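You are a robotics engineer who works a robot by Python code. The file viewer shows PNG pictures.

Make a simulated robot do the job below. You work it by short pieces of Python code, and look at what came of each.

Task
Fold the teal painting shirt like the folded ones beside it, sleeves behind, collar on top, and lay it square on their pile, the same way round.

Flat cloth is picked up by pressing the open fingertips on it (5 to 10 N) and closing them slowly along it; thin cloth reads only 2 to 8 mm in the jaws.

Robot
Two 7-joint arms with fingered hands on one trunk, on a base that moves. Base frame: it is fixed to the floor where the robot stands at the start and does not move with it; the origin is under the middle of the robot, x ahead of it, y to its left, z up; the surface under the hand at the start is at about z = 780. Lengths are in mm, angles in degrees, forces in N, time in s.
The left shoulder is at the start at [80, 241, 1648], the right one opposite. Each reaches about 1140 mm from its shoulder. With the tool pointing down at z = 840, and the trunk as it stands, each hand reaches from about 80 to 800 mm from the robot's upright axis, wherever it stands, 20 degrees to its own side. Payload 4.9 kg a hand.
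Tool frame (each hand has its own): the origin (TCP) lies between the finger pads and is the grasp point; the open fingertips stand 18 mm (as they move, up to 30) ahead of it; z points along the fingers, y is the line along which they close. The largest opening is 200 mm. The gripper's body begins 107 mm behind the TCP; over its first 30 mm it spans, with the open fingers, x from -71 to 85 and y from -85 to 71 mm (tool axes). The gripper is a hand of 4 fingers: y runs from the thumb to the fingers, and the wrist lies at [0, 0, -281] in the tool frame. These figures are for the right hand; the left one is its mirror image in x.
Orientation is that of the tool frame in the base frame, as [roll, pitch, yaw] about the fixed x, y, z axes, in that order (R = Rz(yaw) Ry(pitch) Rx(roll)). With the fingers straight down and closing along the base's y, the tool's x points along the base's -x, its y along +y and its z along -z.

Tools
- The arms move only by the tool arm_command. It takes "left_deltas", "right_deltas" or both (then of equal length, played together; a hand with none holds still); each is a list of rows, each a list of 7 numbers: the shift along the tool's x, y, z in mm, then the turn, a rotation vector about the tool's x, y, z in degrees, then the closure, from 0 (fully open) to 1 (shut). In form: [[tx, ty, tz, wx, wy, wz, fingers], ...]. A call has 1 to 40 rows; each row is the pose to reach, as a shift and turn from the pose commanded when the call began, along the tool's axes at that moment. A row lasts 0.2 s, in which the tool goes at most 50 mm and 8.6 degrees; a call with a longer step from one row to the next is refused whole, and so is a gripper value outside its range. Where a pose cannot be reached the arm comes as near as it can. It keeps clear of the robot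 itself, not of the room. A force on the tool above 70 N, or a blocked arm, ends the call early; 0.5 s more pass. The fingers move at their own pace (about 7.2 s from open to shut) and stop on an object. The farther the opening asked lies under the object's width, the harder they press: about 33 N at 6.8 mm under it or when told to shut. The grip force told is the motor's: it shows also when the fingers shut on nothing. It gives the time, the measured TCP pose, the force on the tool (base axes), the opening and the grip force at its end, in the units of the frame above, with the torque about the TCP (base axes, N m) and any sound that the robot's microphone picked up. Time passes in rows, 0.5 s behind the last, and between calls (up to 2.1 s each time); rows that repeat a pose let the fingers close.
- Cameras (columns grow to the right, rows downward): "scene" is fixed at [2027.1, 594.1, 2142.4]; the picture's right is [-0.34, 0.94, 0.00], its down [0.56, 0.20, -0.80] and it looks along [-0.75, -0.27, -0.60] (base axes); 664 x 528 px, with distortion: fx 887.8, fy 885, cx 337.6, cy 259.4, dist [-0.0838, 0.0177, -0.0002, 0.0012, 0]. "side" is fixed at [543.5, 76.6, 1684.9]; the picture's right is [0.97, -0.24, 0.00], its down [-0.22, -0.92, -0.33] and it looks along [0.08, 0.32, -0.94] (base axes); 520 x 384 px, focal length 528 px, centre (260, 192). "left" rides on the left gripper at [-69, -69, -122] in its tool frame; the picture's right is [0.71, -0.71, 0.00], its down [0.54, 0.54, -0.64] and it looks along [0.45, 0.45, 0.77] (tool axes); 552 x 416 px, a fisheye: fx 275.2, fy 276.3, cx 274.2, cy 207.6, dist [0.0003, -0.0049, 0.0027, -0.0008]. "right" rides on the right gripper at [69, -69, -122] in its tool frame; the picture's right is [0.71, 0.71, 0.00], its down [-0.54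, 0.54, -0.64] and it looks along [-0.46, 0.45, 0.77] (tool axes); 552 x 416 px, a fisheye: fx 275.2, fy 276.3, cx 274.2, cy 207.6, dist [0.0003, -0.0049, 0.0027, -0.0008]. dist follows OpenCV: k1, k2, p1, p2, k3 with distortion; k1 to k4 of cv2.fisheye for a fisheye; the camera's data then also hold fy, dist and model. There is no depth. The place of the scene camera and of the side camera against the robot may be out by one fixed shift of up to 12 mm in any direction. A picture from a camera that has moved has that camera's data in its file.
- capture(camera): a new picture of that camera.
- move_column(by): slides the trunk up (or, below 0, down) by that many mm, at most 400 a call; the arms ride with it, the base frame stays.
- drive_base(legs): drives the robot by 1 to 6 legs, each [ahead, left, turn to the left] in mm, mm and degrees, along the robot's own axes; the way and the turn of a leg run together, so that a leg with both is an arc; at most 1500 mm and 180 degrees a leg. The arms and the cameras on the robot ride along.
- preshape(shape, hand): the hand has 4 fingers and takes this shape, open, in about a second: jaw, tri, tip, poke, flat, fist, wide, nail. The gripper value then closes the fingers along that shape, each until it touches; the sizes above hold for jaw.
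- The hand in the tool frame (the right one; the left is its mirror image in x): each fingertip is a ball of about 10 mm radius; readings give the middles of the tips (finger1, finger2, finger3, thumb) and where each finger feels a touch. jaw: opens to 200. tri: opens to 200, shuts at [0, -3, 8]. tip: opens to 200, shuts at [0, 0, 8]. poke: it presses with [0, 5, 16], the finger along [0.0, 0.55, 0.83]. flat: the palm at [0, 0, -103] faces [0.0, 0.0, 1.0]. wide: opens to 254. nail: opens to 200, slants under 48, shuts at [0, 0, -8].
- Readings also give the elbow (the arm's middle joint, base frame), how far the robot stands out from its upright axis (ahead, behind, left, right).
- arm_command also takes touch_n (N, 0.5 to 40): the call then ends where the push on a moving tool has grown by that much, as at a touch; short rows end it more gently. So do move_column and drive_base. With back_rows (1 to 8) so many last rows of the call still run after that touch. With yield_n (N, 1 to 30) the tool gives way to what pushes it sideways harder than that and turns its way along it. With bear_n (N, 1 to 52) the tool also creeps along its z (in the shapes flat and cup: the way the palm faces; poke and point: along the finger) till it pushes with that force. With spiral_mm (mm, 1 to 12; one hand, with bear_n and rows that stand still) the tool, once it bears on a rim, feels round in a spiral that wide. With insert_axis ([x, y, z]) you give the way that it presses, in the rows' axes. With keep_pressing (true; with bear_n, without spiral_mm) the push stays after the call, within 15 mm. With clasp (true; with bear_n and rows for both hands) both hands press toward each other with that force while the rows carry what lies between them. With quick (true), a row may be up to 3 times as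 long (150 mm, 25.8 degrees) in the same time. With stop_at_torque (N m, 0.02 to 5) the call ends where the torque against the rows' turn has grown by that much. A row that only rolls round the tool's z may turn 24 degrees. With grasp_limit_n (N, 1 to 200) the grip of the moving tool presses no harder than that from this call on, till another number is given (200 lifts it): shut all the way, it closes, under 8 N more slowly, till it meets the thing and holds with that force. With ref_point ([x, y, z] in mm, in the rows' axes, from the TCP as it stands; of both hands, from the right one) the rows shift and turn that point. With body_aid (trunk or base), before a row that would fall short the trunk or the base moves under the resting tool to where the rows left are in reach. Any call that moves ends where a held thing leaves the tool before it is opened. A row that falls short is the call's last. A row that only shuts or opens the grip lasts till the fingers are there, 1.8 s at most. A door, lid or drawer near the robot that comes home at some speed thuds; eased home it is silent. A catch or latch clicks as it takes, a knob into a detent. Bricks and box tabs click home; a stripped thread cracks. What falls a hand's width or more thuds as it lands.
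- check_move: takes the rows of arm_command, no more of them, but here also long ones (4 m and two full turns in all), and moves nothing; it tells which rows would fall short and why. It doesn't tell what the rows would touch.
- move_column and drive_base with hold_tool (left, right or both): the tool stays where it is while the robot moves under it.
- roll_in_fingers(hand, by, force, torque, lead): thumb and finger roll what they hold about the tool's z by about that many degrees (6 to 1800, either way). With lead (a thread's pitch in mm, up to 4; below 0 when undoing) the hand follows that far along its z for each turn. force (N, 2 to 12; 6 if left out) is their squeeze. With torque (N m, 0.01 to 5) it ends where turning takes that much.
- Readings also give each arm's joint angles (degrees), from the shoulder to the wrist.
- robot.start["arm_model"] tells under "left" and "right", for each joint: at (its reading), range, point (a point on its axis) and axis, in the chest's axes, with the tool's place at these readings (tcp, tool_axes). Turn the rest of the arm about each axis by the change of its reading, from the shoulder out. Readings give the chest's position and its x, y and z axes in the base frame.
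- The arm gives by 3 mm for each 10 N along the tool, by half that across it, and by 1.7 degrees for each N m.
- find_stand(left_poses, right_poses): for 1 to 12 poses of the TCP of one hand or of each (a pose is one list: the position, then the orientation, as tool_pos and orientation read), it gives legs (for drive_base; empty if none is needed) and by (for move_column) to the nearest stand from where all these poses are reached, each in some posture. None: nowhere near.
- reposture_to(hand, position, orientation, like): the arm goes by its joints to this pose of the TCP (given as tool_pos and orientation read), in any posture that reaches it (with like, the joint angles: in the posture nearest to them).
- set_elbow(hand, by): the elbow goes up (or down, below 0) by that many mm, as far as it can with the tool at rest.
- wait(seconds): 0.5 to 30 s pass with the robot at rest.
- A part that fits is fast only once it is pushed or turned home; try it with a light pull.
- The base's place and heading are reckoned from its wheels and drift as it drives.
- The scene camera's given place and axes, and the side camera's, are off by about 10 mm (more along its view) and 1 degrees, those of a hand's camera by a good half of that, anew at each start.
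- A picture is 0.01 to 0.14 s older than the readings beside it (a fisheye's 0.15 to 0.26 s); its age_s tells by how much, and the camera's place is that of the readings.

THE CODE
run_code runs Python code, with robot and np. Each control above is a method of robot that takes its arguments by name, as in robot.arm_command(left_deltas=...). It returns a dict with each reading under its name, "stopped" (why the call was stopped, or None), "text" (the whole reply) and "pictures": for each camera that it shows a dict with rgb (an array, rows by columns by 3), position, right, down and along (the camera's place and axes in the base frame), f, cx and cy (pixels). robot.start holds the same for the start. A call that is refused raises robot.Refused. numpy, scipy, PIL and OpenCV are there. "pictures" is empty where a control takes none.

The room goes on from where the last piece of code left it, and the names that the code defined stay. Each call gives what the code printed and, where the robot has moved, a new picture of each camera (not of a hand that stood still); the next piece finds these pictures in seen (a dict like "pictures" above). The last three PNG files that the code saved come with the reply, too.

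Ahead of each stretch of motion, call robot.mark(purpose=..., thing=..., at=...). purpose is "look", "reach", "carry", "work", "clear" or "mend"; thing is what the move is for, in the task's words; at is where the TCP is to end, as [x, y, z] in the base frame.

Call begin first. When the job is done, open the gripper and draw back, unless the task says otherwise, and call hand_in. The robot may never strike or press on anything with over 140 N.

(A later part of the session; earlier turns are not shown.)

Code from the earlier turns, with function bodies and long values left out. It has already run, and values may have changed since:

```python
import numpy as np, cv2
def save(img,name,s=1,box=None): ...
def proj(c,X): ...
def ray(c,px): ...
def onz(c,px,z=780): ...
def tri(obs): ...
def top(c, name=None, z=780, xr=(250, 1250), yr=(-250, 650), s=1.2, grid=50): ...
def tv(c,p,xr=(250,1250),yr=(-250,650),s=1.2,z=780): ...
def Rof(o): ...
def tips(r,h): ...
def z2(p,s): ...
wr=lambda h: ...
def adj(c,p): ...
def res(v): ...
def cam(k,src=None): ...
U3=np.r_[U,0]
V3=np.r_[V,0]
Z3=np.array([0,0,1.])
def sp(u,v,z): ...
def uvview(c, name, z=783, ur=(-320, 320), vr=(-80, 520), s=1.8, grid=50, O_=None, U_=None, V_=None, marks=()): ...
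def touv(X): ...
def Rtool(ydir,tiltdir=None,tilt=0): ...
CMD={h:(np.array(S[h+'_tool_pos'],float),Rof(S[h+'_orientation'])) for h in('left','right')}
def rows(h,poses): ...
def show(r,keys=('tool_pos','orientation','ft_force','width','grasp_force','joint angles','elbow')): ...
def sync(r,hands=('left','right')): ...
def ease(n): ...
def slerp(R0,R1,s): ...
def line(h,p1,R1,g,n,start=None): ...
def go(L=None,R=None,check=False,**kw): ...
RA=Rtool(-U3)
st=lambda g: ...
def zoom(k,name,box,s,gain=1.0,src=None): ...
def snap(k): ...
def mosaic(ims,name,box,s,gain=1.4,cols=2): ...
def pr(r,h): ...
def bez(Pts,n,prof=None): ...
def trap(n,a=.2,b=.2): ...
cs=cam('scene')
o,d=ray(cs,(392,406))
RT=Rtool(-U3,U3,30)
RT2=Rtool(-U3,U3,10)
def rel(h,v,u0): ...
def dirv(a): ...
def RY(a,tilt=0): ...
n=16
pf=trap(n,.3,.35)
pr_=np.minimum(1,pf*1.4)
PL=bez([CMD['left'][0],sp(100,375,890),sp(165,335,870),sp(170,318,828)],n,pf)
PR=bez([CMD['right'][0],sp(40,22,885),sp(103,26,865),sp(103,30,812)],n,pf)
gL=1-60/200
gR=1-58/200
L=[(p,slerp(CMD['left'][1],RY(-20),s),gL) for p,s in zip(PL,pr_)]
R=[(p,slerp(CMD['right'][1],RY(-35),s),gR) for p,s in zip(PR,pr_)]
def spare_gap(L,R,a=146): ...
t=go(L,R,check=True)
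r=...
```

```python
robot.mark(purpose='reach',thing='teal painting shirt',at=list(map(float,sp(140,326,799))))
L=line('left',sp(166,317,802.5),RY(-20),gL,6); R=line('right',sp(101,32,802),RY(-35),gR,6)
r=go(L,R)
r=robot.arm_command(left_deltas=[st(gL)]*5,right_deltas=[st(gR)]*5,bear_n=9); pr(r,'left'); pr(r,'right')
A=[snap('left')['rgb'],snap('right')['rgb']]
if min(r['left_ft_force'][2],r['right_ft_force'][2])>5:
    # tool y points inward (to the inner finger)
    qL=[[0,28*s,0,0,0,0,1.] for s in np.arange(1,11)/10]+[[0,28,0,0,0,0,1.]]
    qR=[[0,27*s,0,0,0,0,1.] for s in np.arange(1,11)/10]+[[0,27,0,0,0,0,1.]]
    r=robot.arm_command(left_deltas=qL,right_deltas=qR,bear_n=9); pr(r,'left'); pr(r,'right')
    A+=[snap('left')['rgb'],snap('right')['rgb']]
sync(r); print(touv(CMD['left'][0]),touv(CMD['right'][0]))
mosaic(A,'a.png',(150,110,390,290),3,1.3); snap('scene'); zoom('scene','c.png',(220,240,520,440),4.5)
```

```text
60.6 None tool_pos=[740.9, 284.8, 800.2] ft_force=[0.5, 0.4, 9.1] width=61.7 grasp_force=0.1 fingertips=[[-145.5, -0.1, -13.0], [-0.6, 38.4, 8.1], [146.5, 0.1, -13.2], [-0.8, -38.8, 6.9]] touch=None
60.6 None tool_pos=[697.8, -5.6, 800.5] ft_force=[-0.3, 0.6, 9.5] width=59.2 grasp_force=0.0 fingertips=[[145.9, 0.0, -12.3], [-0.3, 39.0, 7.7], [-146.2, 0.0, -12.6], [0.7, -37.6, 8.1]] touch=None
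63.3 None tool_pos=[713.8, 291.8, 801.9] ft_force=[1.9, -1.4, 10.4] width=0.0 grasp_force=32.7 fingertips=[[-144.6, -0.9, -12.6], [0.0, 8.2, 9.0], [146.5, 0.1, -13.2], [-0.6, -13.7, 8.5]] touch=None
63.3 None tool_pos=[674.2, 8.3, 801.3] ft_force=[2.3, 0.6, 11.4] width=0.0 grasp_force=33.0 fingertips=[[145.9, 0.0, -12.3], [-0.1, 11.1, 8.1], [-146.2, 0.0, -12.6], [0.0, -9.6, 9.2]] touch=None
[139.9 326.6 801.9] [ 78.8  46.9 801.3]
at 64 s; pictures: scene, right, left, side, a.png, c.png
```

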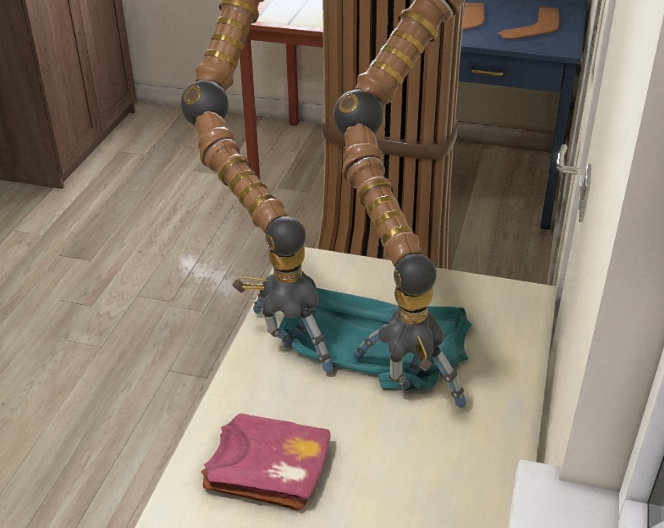

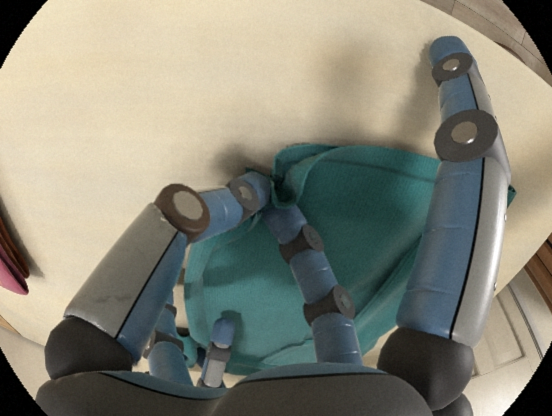

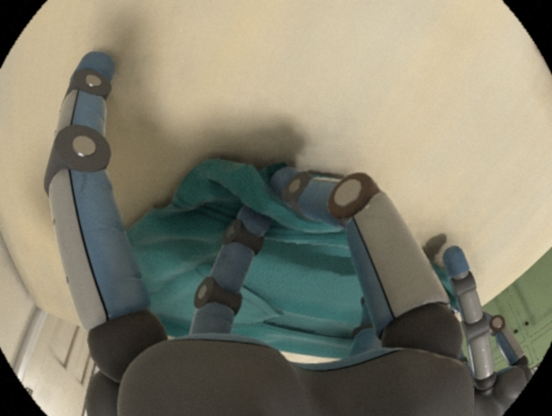

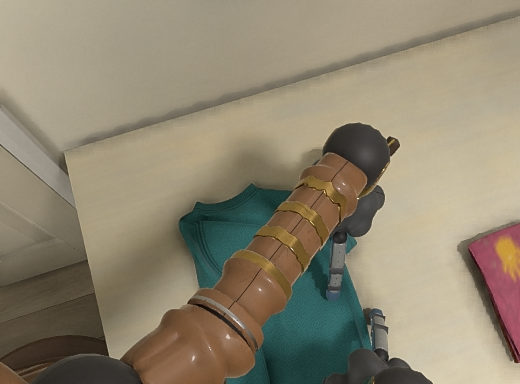

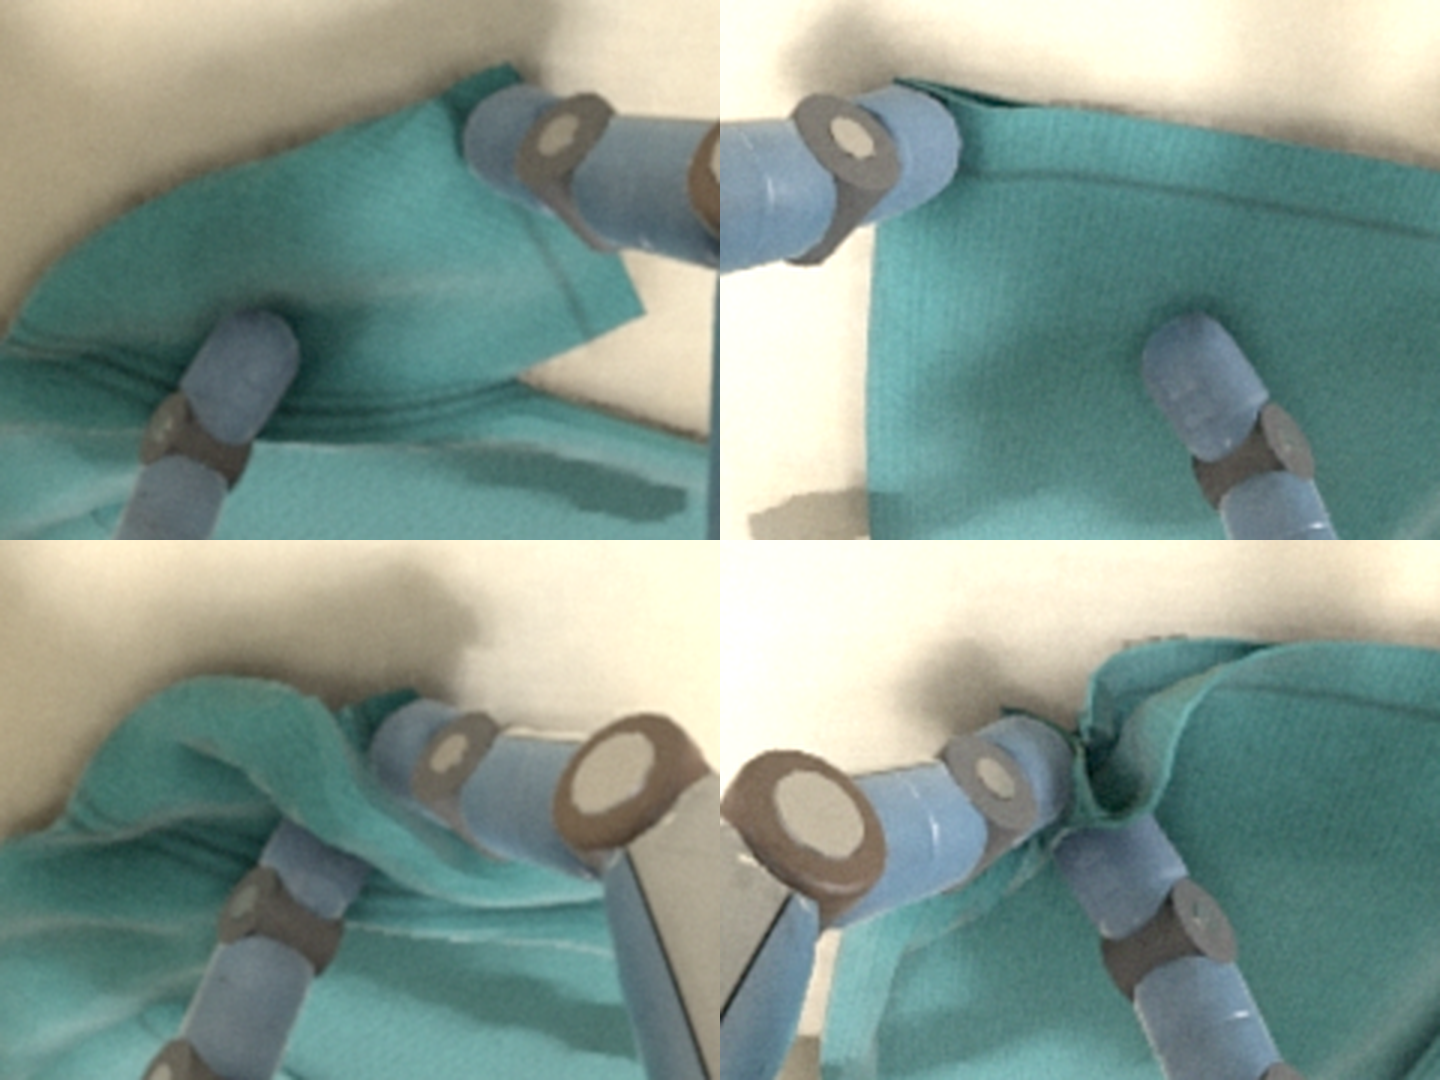

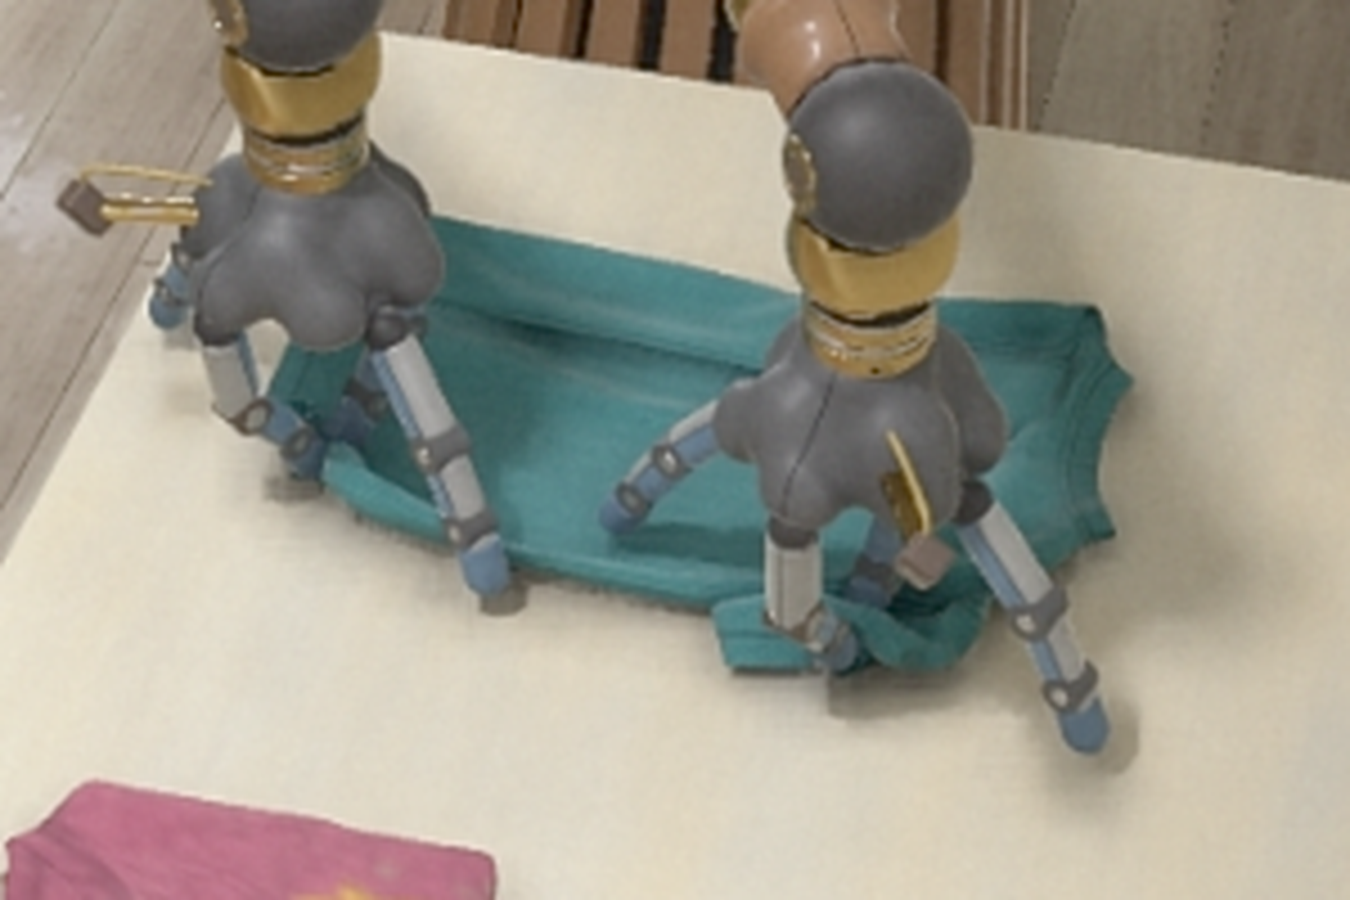

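```python
robot.mark(purpose='work',thing='teal painting shirt',at=list(map(float,sp(-3,334,824))))
n=18;pf=trap(n,.2,.3)
PL=bez([CMD['left'][0],sp(138,328,872),sp(40,333,880),sp(-3,334,824)],n,pf)
PR=bez([CMD['right'][0],sp(78,46,826),sp(55,45,828),sp(38,44,817)],n,pf)
L=[(p,slerp(RY(-20),RY(0,25),s),1) for p,s in zip(PL,pf)]
R=[(p,slerp(RY(-35),RY(-12,25),s),1) for p,s in zip(PR,pf)]
print(spare_gap(L,R))
t=go(L,R,check=True)
if t.startswith('every') and spare_gap(L,R).min()>45:
    r=go(L,R); show(r); pr(r,'left'); pr(r,'right')
    for k in('left','right','scene','side'): snap(k)
    mosaic([seen['left']['rgb'],seen['right']['rgb']],'a.png',(100,40,440,330),2.2,1.3)
    uvview(cam('side'),'b.png',z=790,ur=(-200,200)); zoom('scene','c.png',(230,230,530,420),4.5)
```

```text
[73. 70. 66. 61. 59. 58. 58. 59. 60. 61. 62. 63. 63. 64. 64. 64. 64. 64.]
every row is in reach
left fingertips at the last pose, as now bent (base frame): [[563.0, 411.0, 816.0], [566.0, 289.0, 807.0], [580.0, 167.0, 815.0], [584.0, 290.0, 816.0]]
right fingertips at the last pose, as now bent (base frame): [[621.0, -120.0, 799.0], [626.0, 5.0, 800.0], [650.0, 125.0, 821.0], [643.0, 2.0, 808.0]]
t 69.0 stopped None
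left tool_pos: [570.4, 289.2, 818.5] | orientation: [-155.5, 0.2, -85.9] | ft_force: [1.1, 1.2, 0.6] | width: 0.3 | grasp_force: 32.7 | joint angles: [-66.3, 51.6, 127.3, 108.3, -16.9, -63.4, 113.4] | elbow: [245.0, -53.0, 1212.0]
right tool_pos: [633.2, 2.7, 812.3] | orientation: [-155.8, 5.0, -96.9] | ft_force: [0.7, 0.7, 1.6] | width: 0.0 | grasp_force: 32.9 | joint angles: [32.3, 45.8, -109.0, 91.4, 19.3, -69.7, -92.7] | elbow: [364.0, -374.0, 1188.0]
69.0 None tool_pos=[570.4, 289.2, 818.5] ft_force=[1.1, 1.2, 0.6] width=0.3 grasp_force=32.7 fingertips=[[-114.6, -0.7, 6.2], [-1.6, 9.0, 8.4], [116.3, 0.1, 6.2], [0.3, -11.1, 8.6]] touch=None
69.0 None tool_pos=[633.2, 2.7, 812.3] ft_force=[0.7, 0.7, 1.6] width=0.0 grasp_force=32.9 fingertips=[[115.8, 0.1, 6.4], [-0.6, 11.4, 8.8], [-116.1, 0.2, 6.5], [-0.2, -6.4, 8.2]] touch=None
at 69 s; pictures: scene, right, left, side, a.png, b.png, c.png
```

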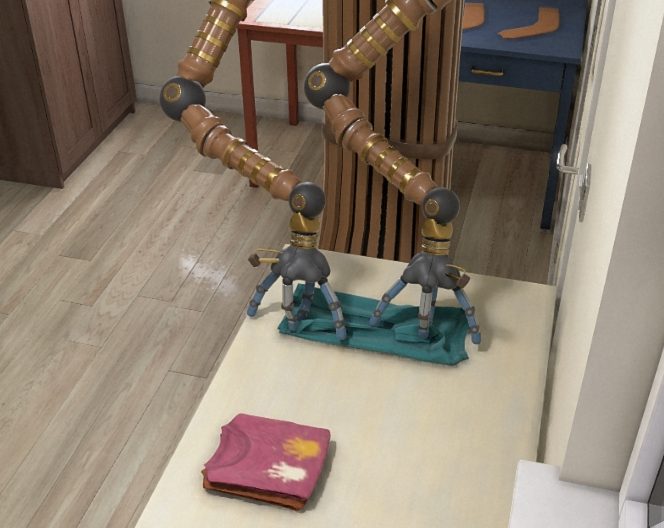

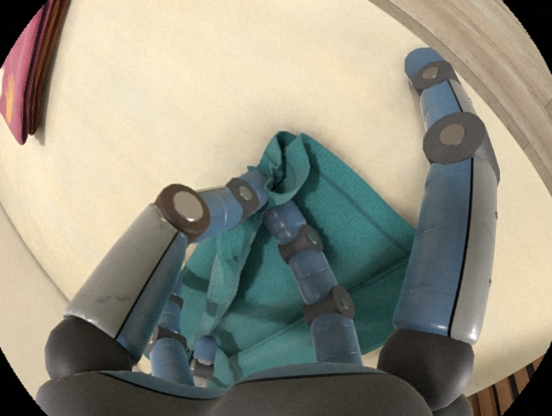

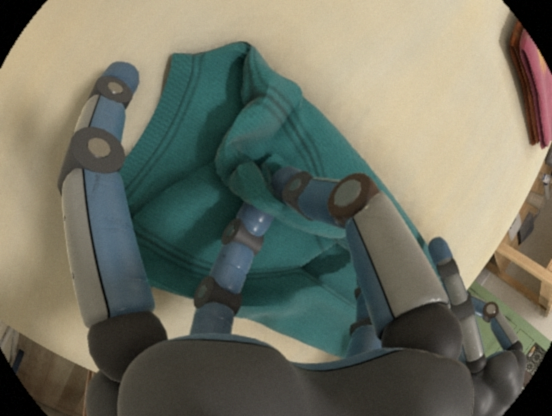

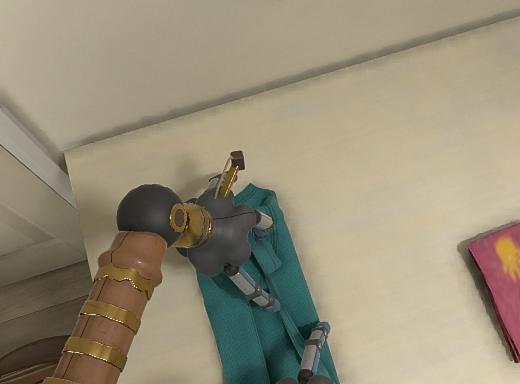

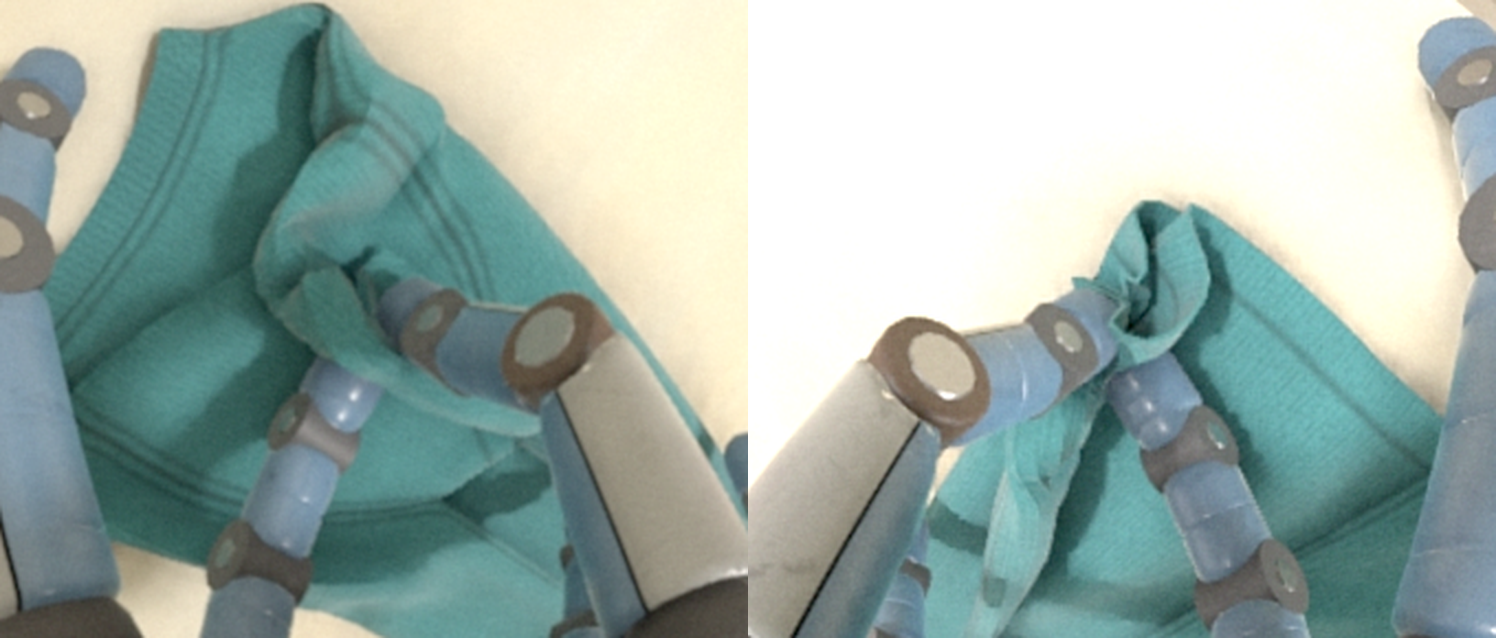

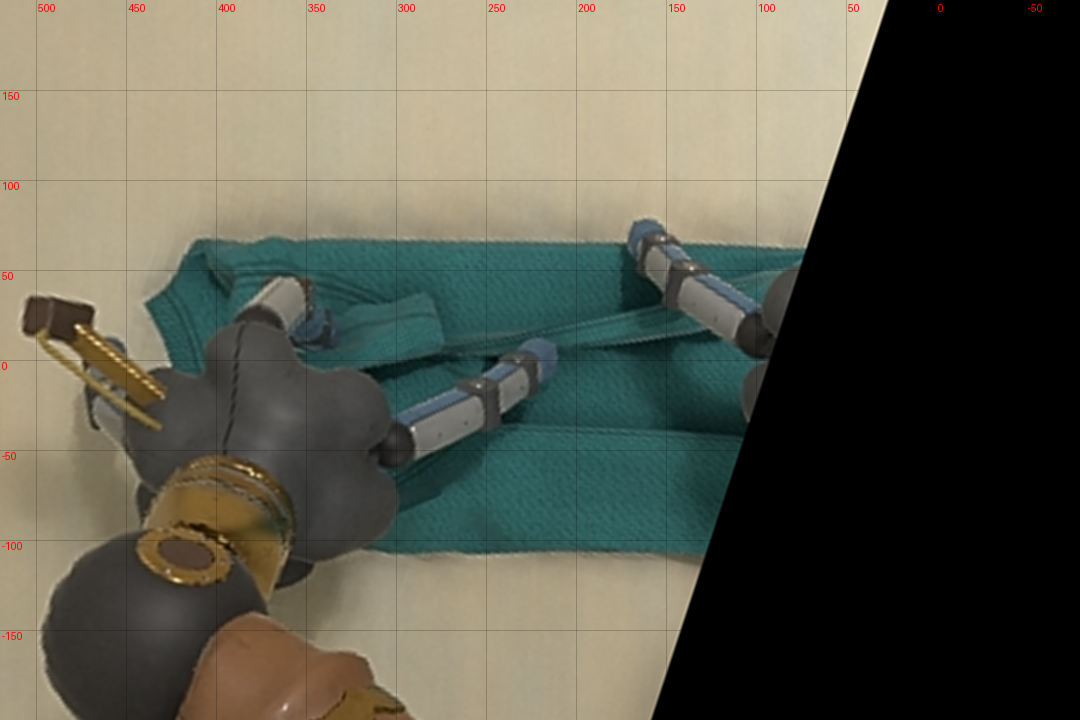

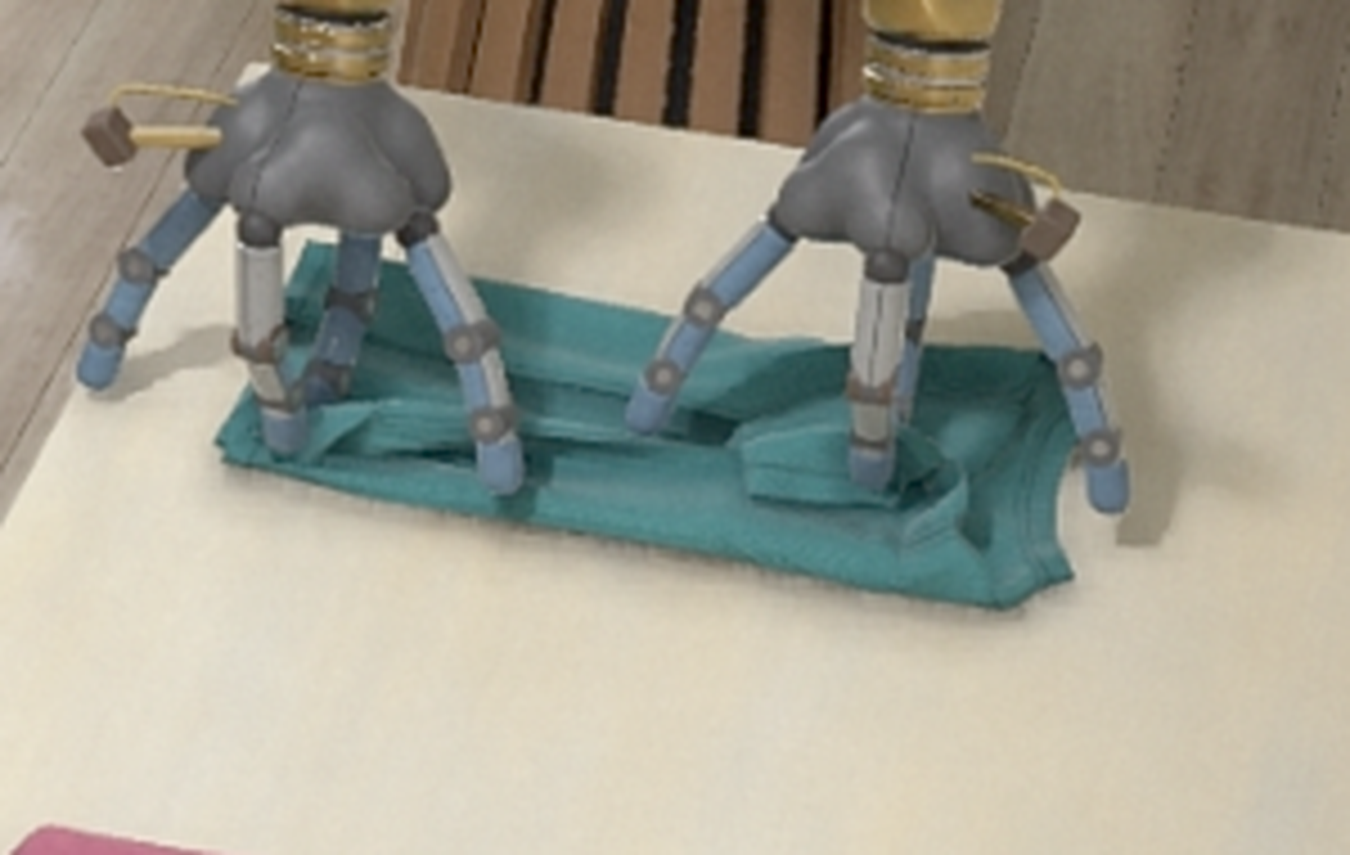

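```python
sync(r)
robot.mark(purpose='work',thing='teal painting shirt',at=list(map(float,sp(-3,334,825))))
g=1-44/200
n=8; s_=np.r_[0,0,ease(6)]
L=[(CMD['left'][0]+(sp(-3,334,825)-CMD['left'][0])*s,slerp(CMD['left'][1],RY(0,8),s),g) for s in s_]
R=[(CMD['right'][0]+(sp(35,44,813)-CMD['right'][0])*s,slerp(CMD['right'][1],RY(-12,8),s),g) for s in s_]
print(spare_gap(L,R))
r=go(L,R); pr(r,'left'); pr(r,'right')
for k in('left','right','scene','side'): snap(k)
mosaic([seen['left']['rgb'],seen['right']['rgb']],'a.png',(100,40,440,330),2.2,1.2)
uvview(cam('side'),'b.png',z=790,ur=(-200,200)); zoom('scene','c.png',(230,230,530,420),4.5)
```

```text
[65. 65. 65. 65. 65. 65. 65. 65.]
71.8 None tool_pos=[570.6, 289.1, 825.1] ft_force=[1.0, -0.9, -1.6] width=44.0 grasp_force=0.0 fingertips=[[-145.9, 0.3, -12.9], [0.8, 32.2, 7.7], [146.1, 0.5, -13.6], [-0.4, -31.7, 7.5]] touch=None
71.8 None tool_pos=[631.7, 2.0, 812.9] ft_force=[-0.1, 0.9, 1.9] width=44.5 grasp_force=0.1 fingertips=[[146.0, 0.3, -13.0], [-0.1, 32.0, 8.7], [-146.7, 0.6, -13.0], [-0.4, -32.1, 7.9]] touch=None
at 72 s; pictures: scene, right, left, side, a.png, b.png, c.png
```

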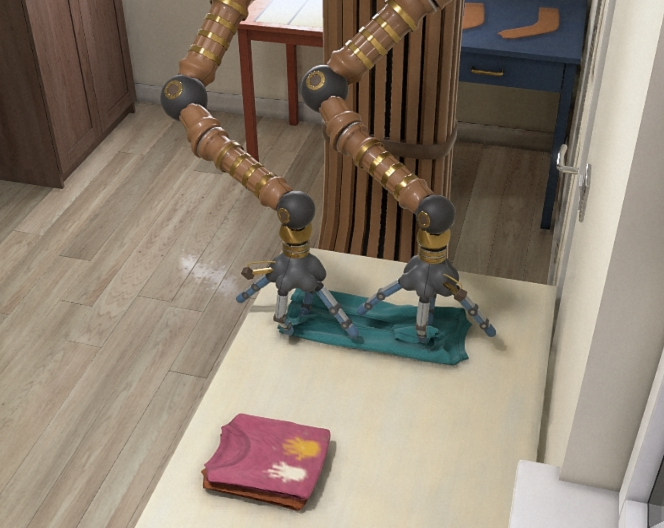

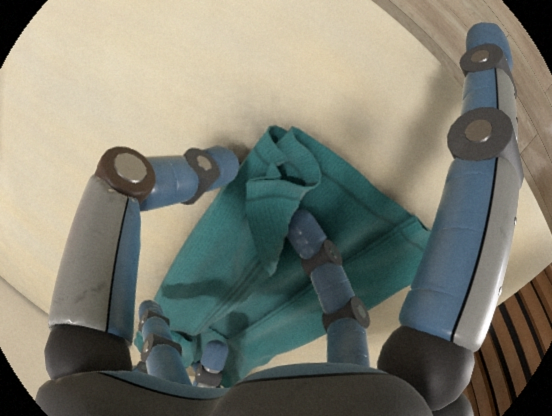

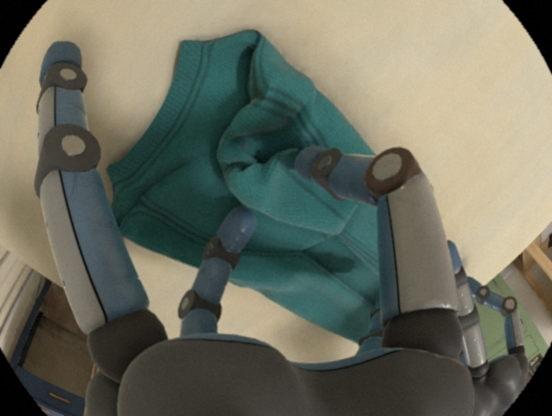

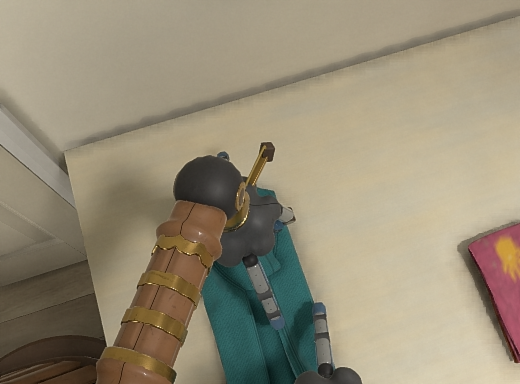

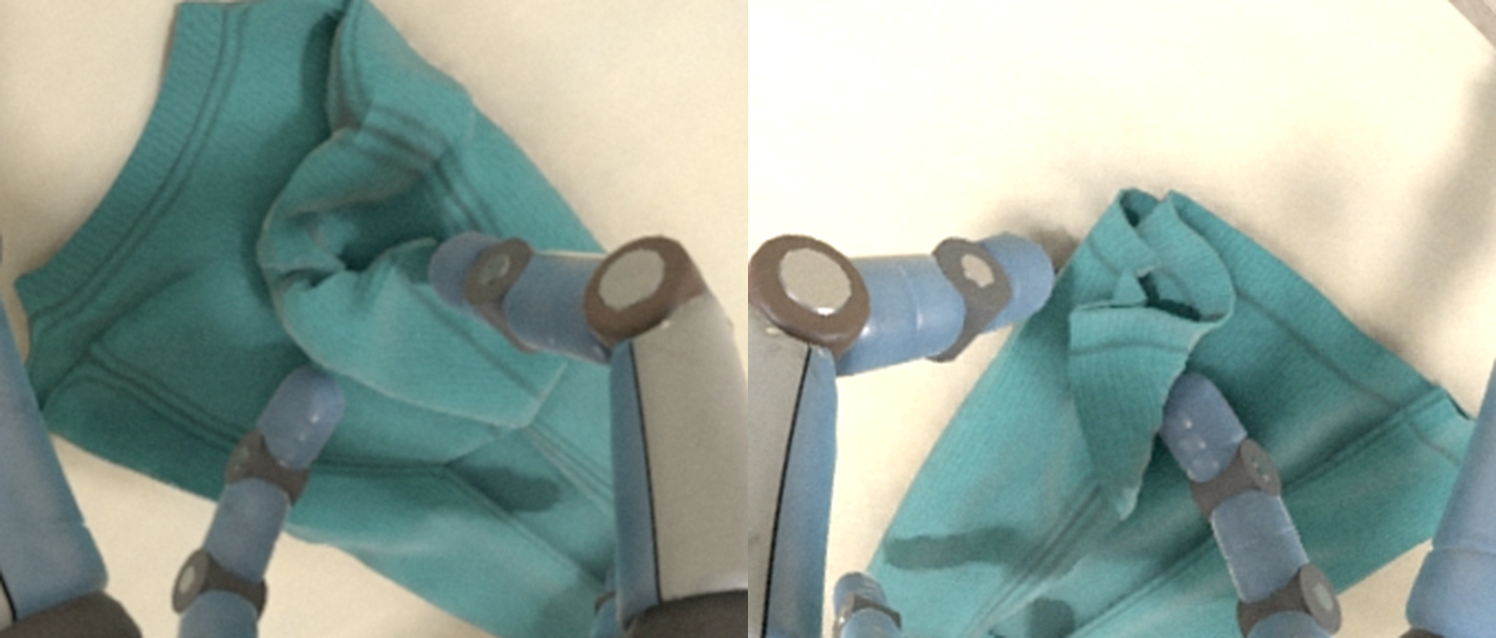

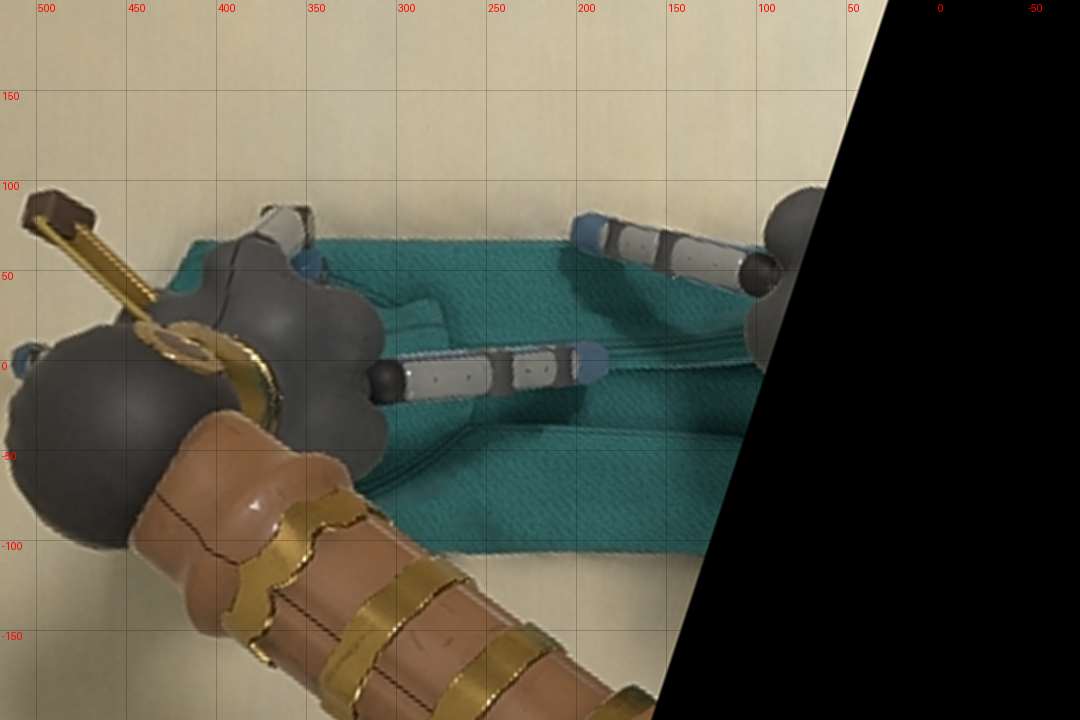

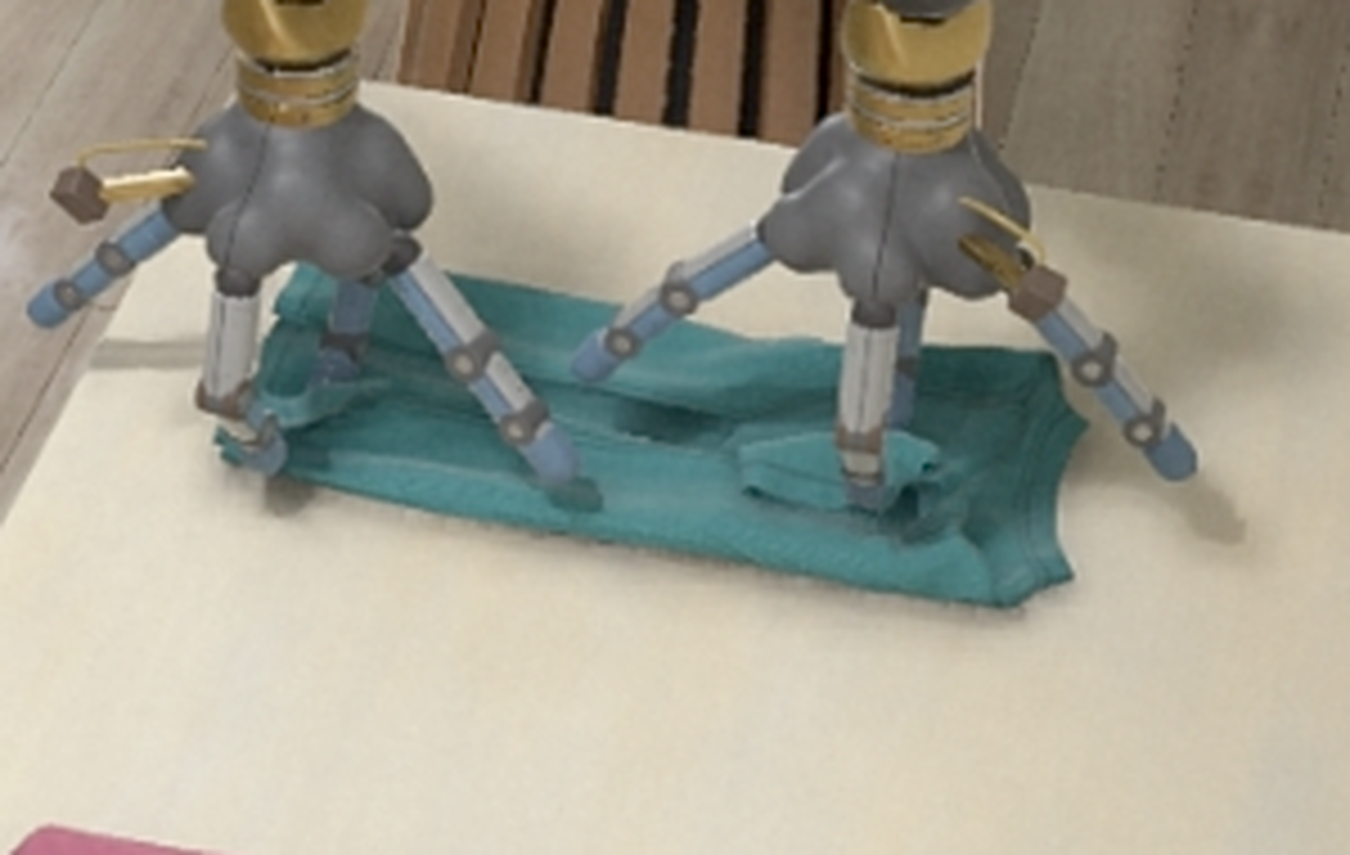

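```python
def uvpx(c,p,z,ur,vr=(-80,520),s=1.8): return proj(c,sp(ur[1]-p[1]/s,vr[1]-p[0]/s,z))
cl,cr,cs,cd=cam('left'),cam('right'),cam('scene'),cam('side')
X,e=tri([(cl,(356,206)),(cs,(395.5,340)),(cd,uvpx(cd,(432,299),790,(-200,200)))]); print('cuff low corner',touv(X),e)
X,e=tri([(cl,(295.5,149)),(cs,(427.8,341))]); print('cuff tip',touv(X),e)
X,e=tri([(cl,(100+350/2.2,40+270/2.2)),(cs,(230+935/4.5,230+467/4.5))]); print('kink',touv(X),e)
X,e=tri([(cr,(100+(1072-748)/2.2,40+310/2.2)),(cs,(230+275/4.5,230+415/4.5))]); print('hem corner',touv(X),e)
print([touv(t) for t in tips(r,'left')]); print([touv(t) for t in tips(r,'right')])
zoom('left','a.png',(190,90,400,260),6,1.4); zoom('scene','b.png',(370,300,480,375),11); zoom('scene','c.png',(265,285,375,360),11)
```

```text
cuff low corner [ 30.6 276.8 802.1] [array([ 2.4, -5.8]), array([ 0.1, -1.3]), array([-1.,  1.])]
cuff tip [ 27.3 346.9 810.4] [array([-1.7, -3.2]), array([-0.7, -0.6])]
kink [ 10.8 363.7 823.1] [array([-4. , -6.9]), array([-1.6, -1.2])]
hem corner [ 49.6  38.4 813.3] [array([0.3, 1.7]), array([-0.3,  0.3])]
[array([ -5. , 480.7, 837.8]), array([-33.8, 334.1, 812.8]), array([ -5.7, 188.7, 838.5]), array([ 29.4, 335.2, 822.3])]
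[array([  4. , -98.9, 820.9]), array([  6.3,  50.6, 799.7]), array([ 63.4, 187.5, 830.5]), array([ 68.3,  37.7, 809.7])]
at 72 s; pictures: a.png, b.png, c.png
```

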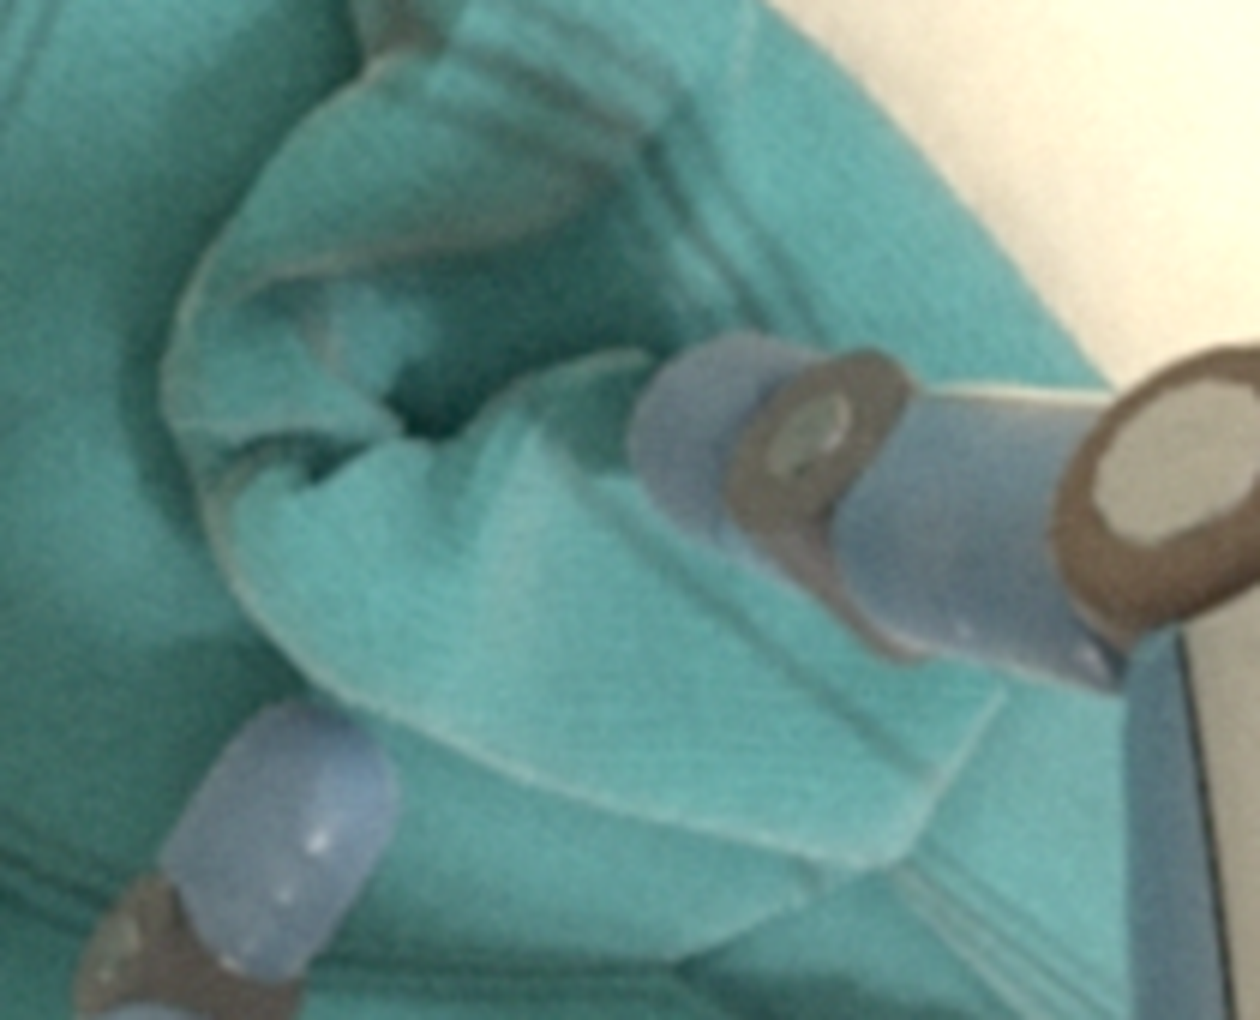

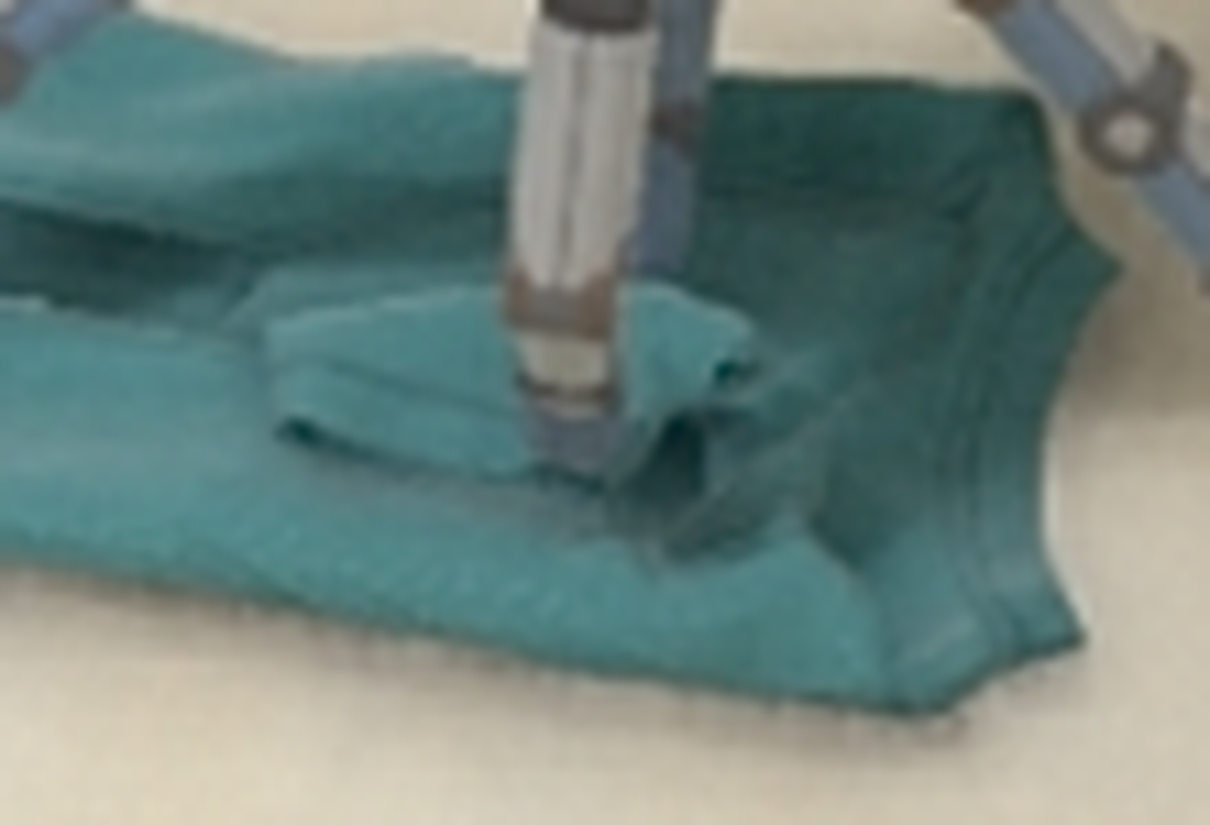

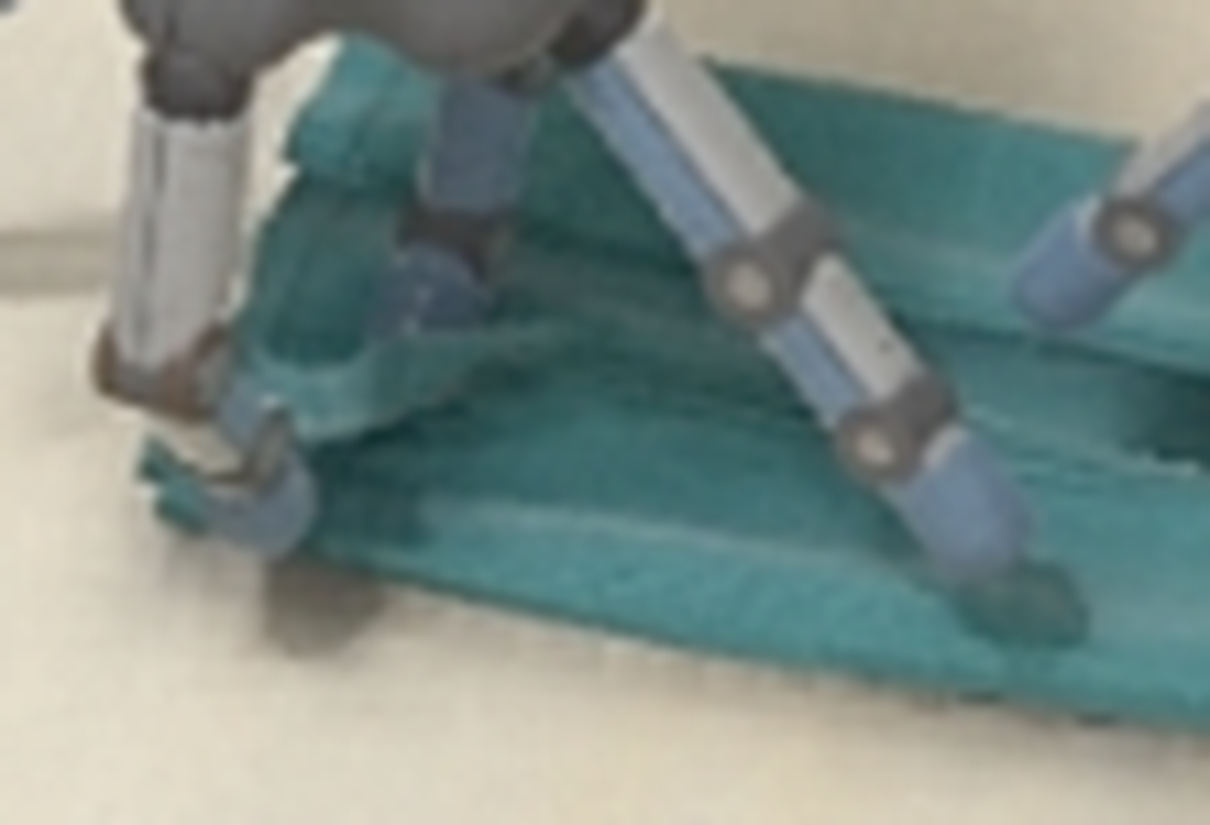

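```python
robot.mark(purpose='work',thing='teal painting shirt',at=list(map(float,sp(-85,326,828))))
def poly(Pts,pf):
    Pts=np.array(Pts,float); d=np.r_[0,np.cumsum(np.linalg.norm(np.diff(Pts,axis=0),axis=1))]; d/=d[-1]
    return [np.array([np.interp(x,d,Pts[:,i]) for i in range(3)]) for x in pf]
n=14;pf=trap(n,.25,.1); rr=np.minimum(1,pf*5)
PL=poly([CMD['left'][0],sp(-12,333,826),sp(-80,326,826),sp(-90,326,832)],pf)
PR=poly([CMD['right'][0],sp(26,41,820),sp(-28,26,821),sp(-38,24,828)],pf)
L=[(p,slerp(CMD['left'][1],RY(0,-3),s),g) for p,s in zip(PL,rr)]
R=[(p,slerp(CMD['right'][1],RY(-12,-3),s),g) for p,s in zip(PR,rr)]
m=7
L+=[(p,RY(0,-3),g) for p in bez([PL[-1],sp(-100,326,845),sp(-100,326,915)],m,trap(m,.15,.5))]
R+=[(p,RY(-12,-3),g) for p in bez([PR[-1],sp(-48,20,842),sp(-48,0,915)],m,trap(m,.15,.5))]
print(spare_gap(L,R))
t=go(L,R,check=True)
if t.startswith('every') and spare_gap(L,R).min()>45:
    r=go(L,R); show(r)
    for k in('left','right','scene','side'): snap(k)
    mosaic([seen['left']['rgb'],seen['right']['rgb']],'a.png',(60,10,440,330),2,1.2)
    uvview(cam('scene'),'b.png',z=792,ur=(-200,200)); zoom('scene','c.png',(230,230,530,420),4.5)
```

```text
[66. 68. 70. 73. 74. 75. 76. 77. 78. 80. 81. 82. 83. 84. 84. 85. 86. 88. 89. 90. 90.]
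every row is in reach
left fingertips at the last pose, as now bent (base frame): [[464.0, 419.0, 927.0], [442.0, 271.0, 908.0], [486.0, 128.0, 927.0], [506.0, 276.0, 905.0]]
right fingertips at the last pose, as now bent (base frame): [[533.0, -193.0, 929.0], [520.0, -44.0, 908.0], [571.0, 96.0, 926.0], [583.0, -53.0, 905.0]]
t 76.4 stopped None
left tool_pos: [474.9, 272.8, 915.3] | orientation: [177.3, 0.1, -85.8] | ft_force: [-0.7, 0.6, -1.6] | width: 44.0 | grasp_force: 0.0 | joint angles: [-62.9, 61.0, 117.8, 118.6, -53.5, -84.0, 118.8] | elbow: [287.0, -82.0, 1275.0]
right tool_pos: [551.8, -49.0, 914.4] | orientation: [177.4, -0.6, -97.6] | ft_force: [-0.7, 0.0, -0.2] | width: 44.5 | grasp_force: 0.2 | joint angles: [37.1, 53.0, -101.3, 102.3, 53.7, -89.7, -102.9] | elbow: [385.0, -421.0, 1233.0]
at 76 s; pictures: scene, right, left, side, a.png, b.png, c.png
```

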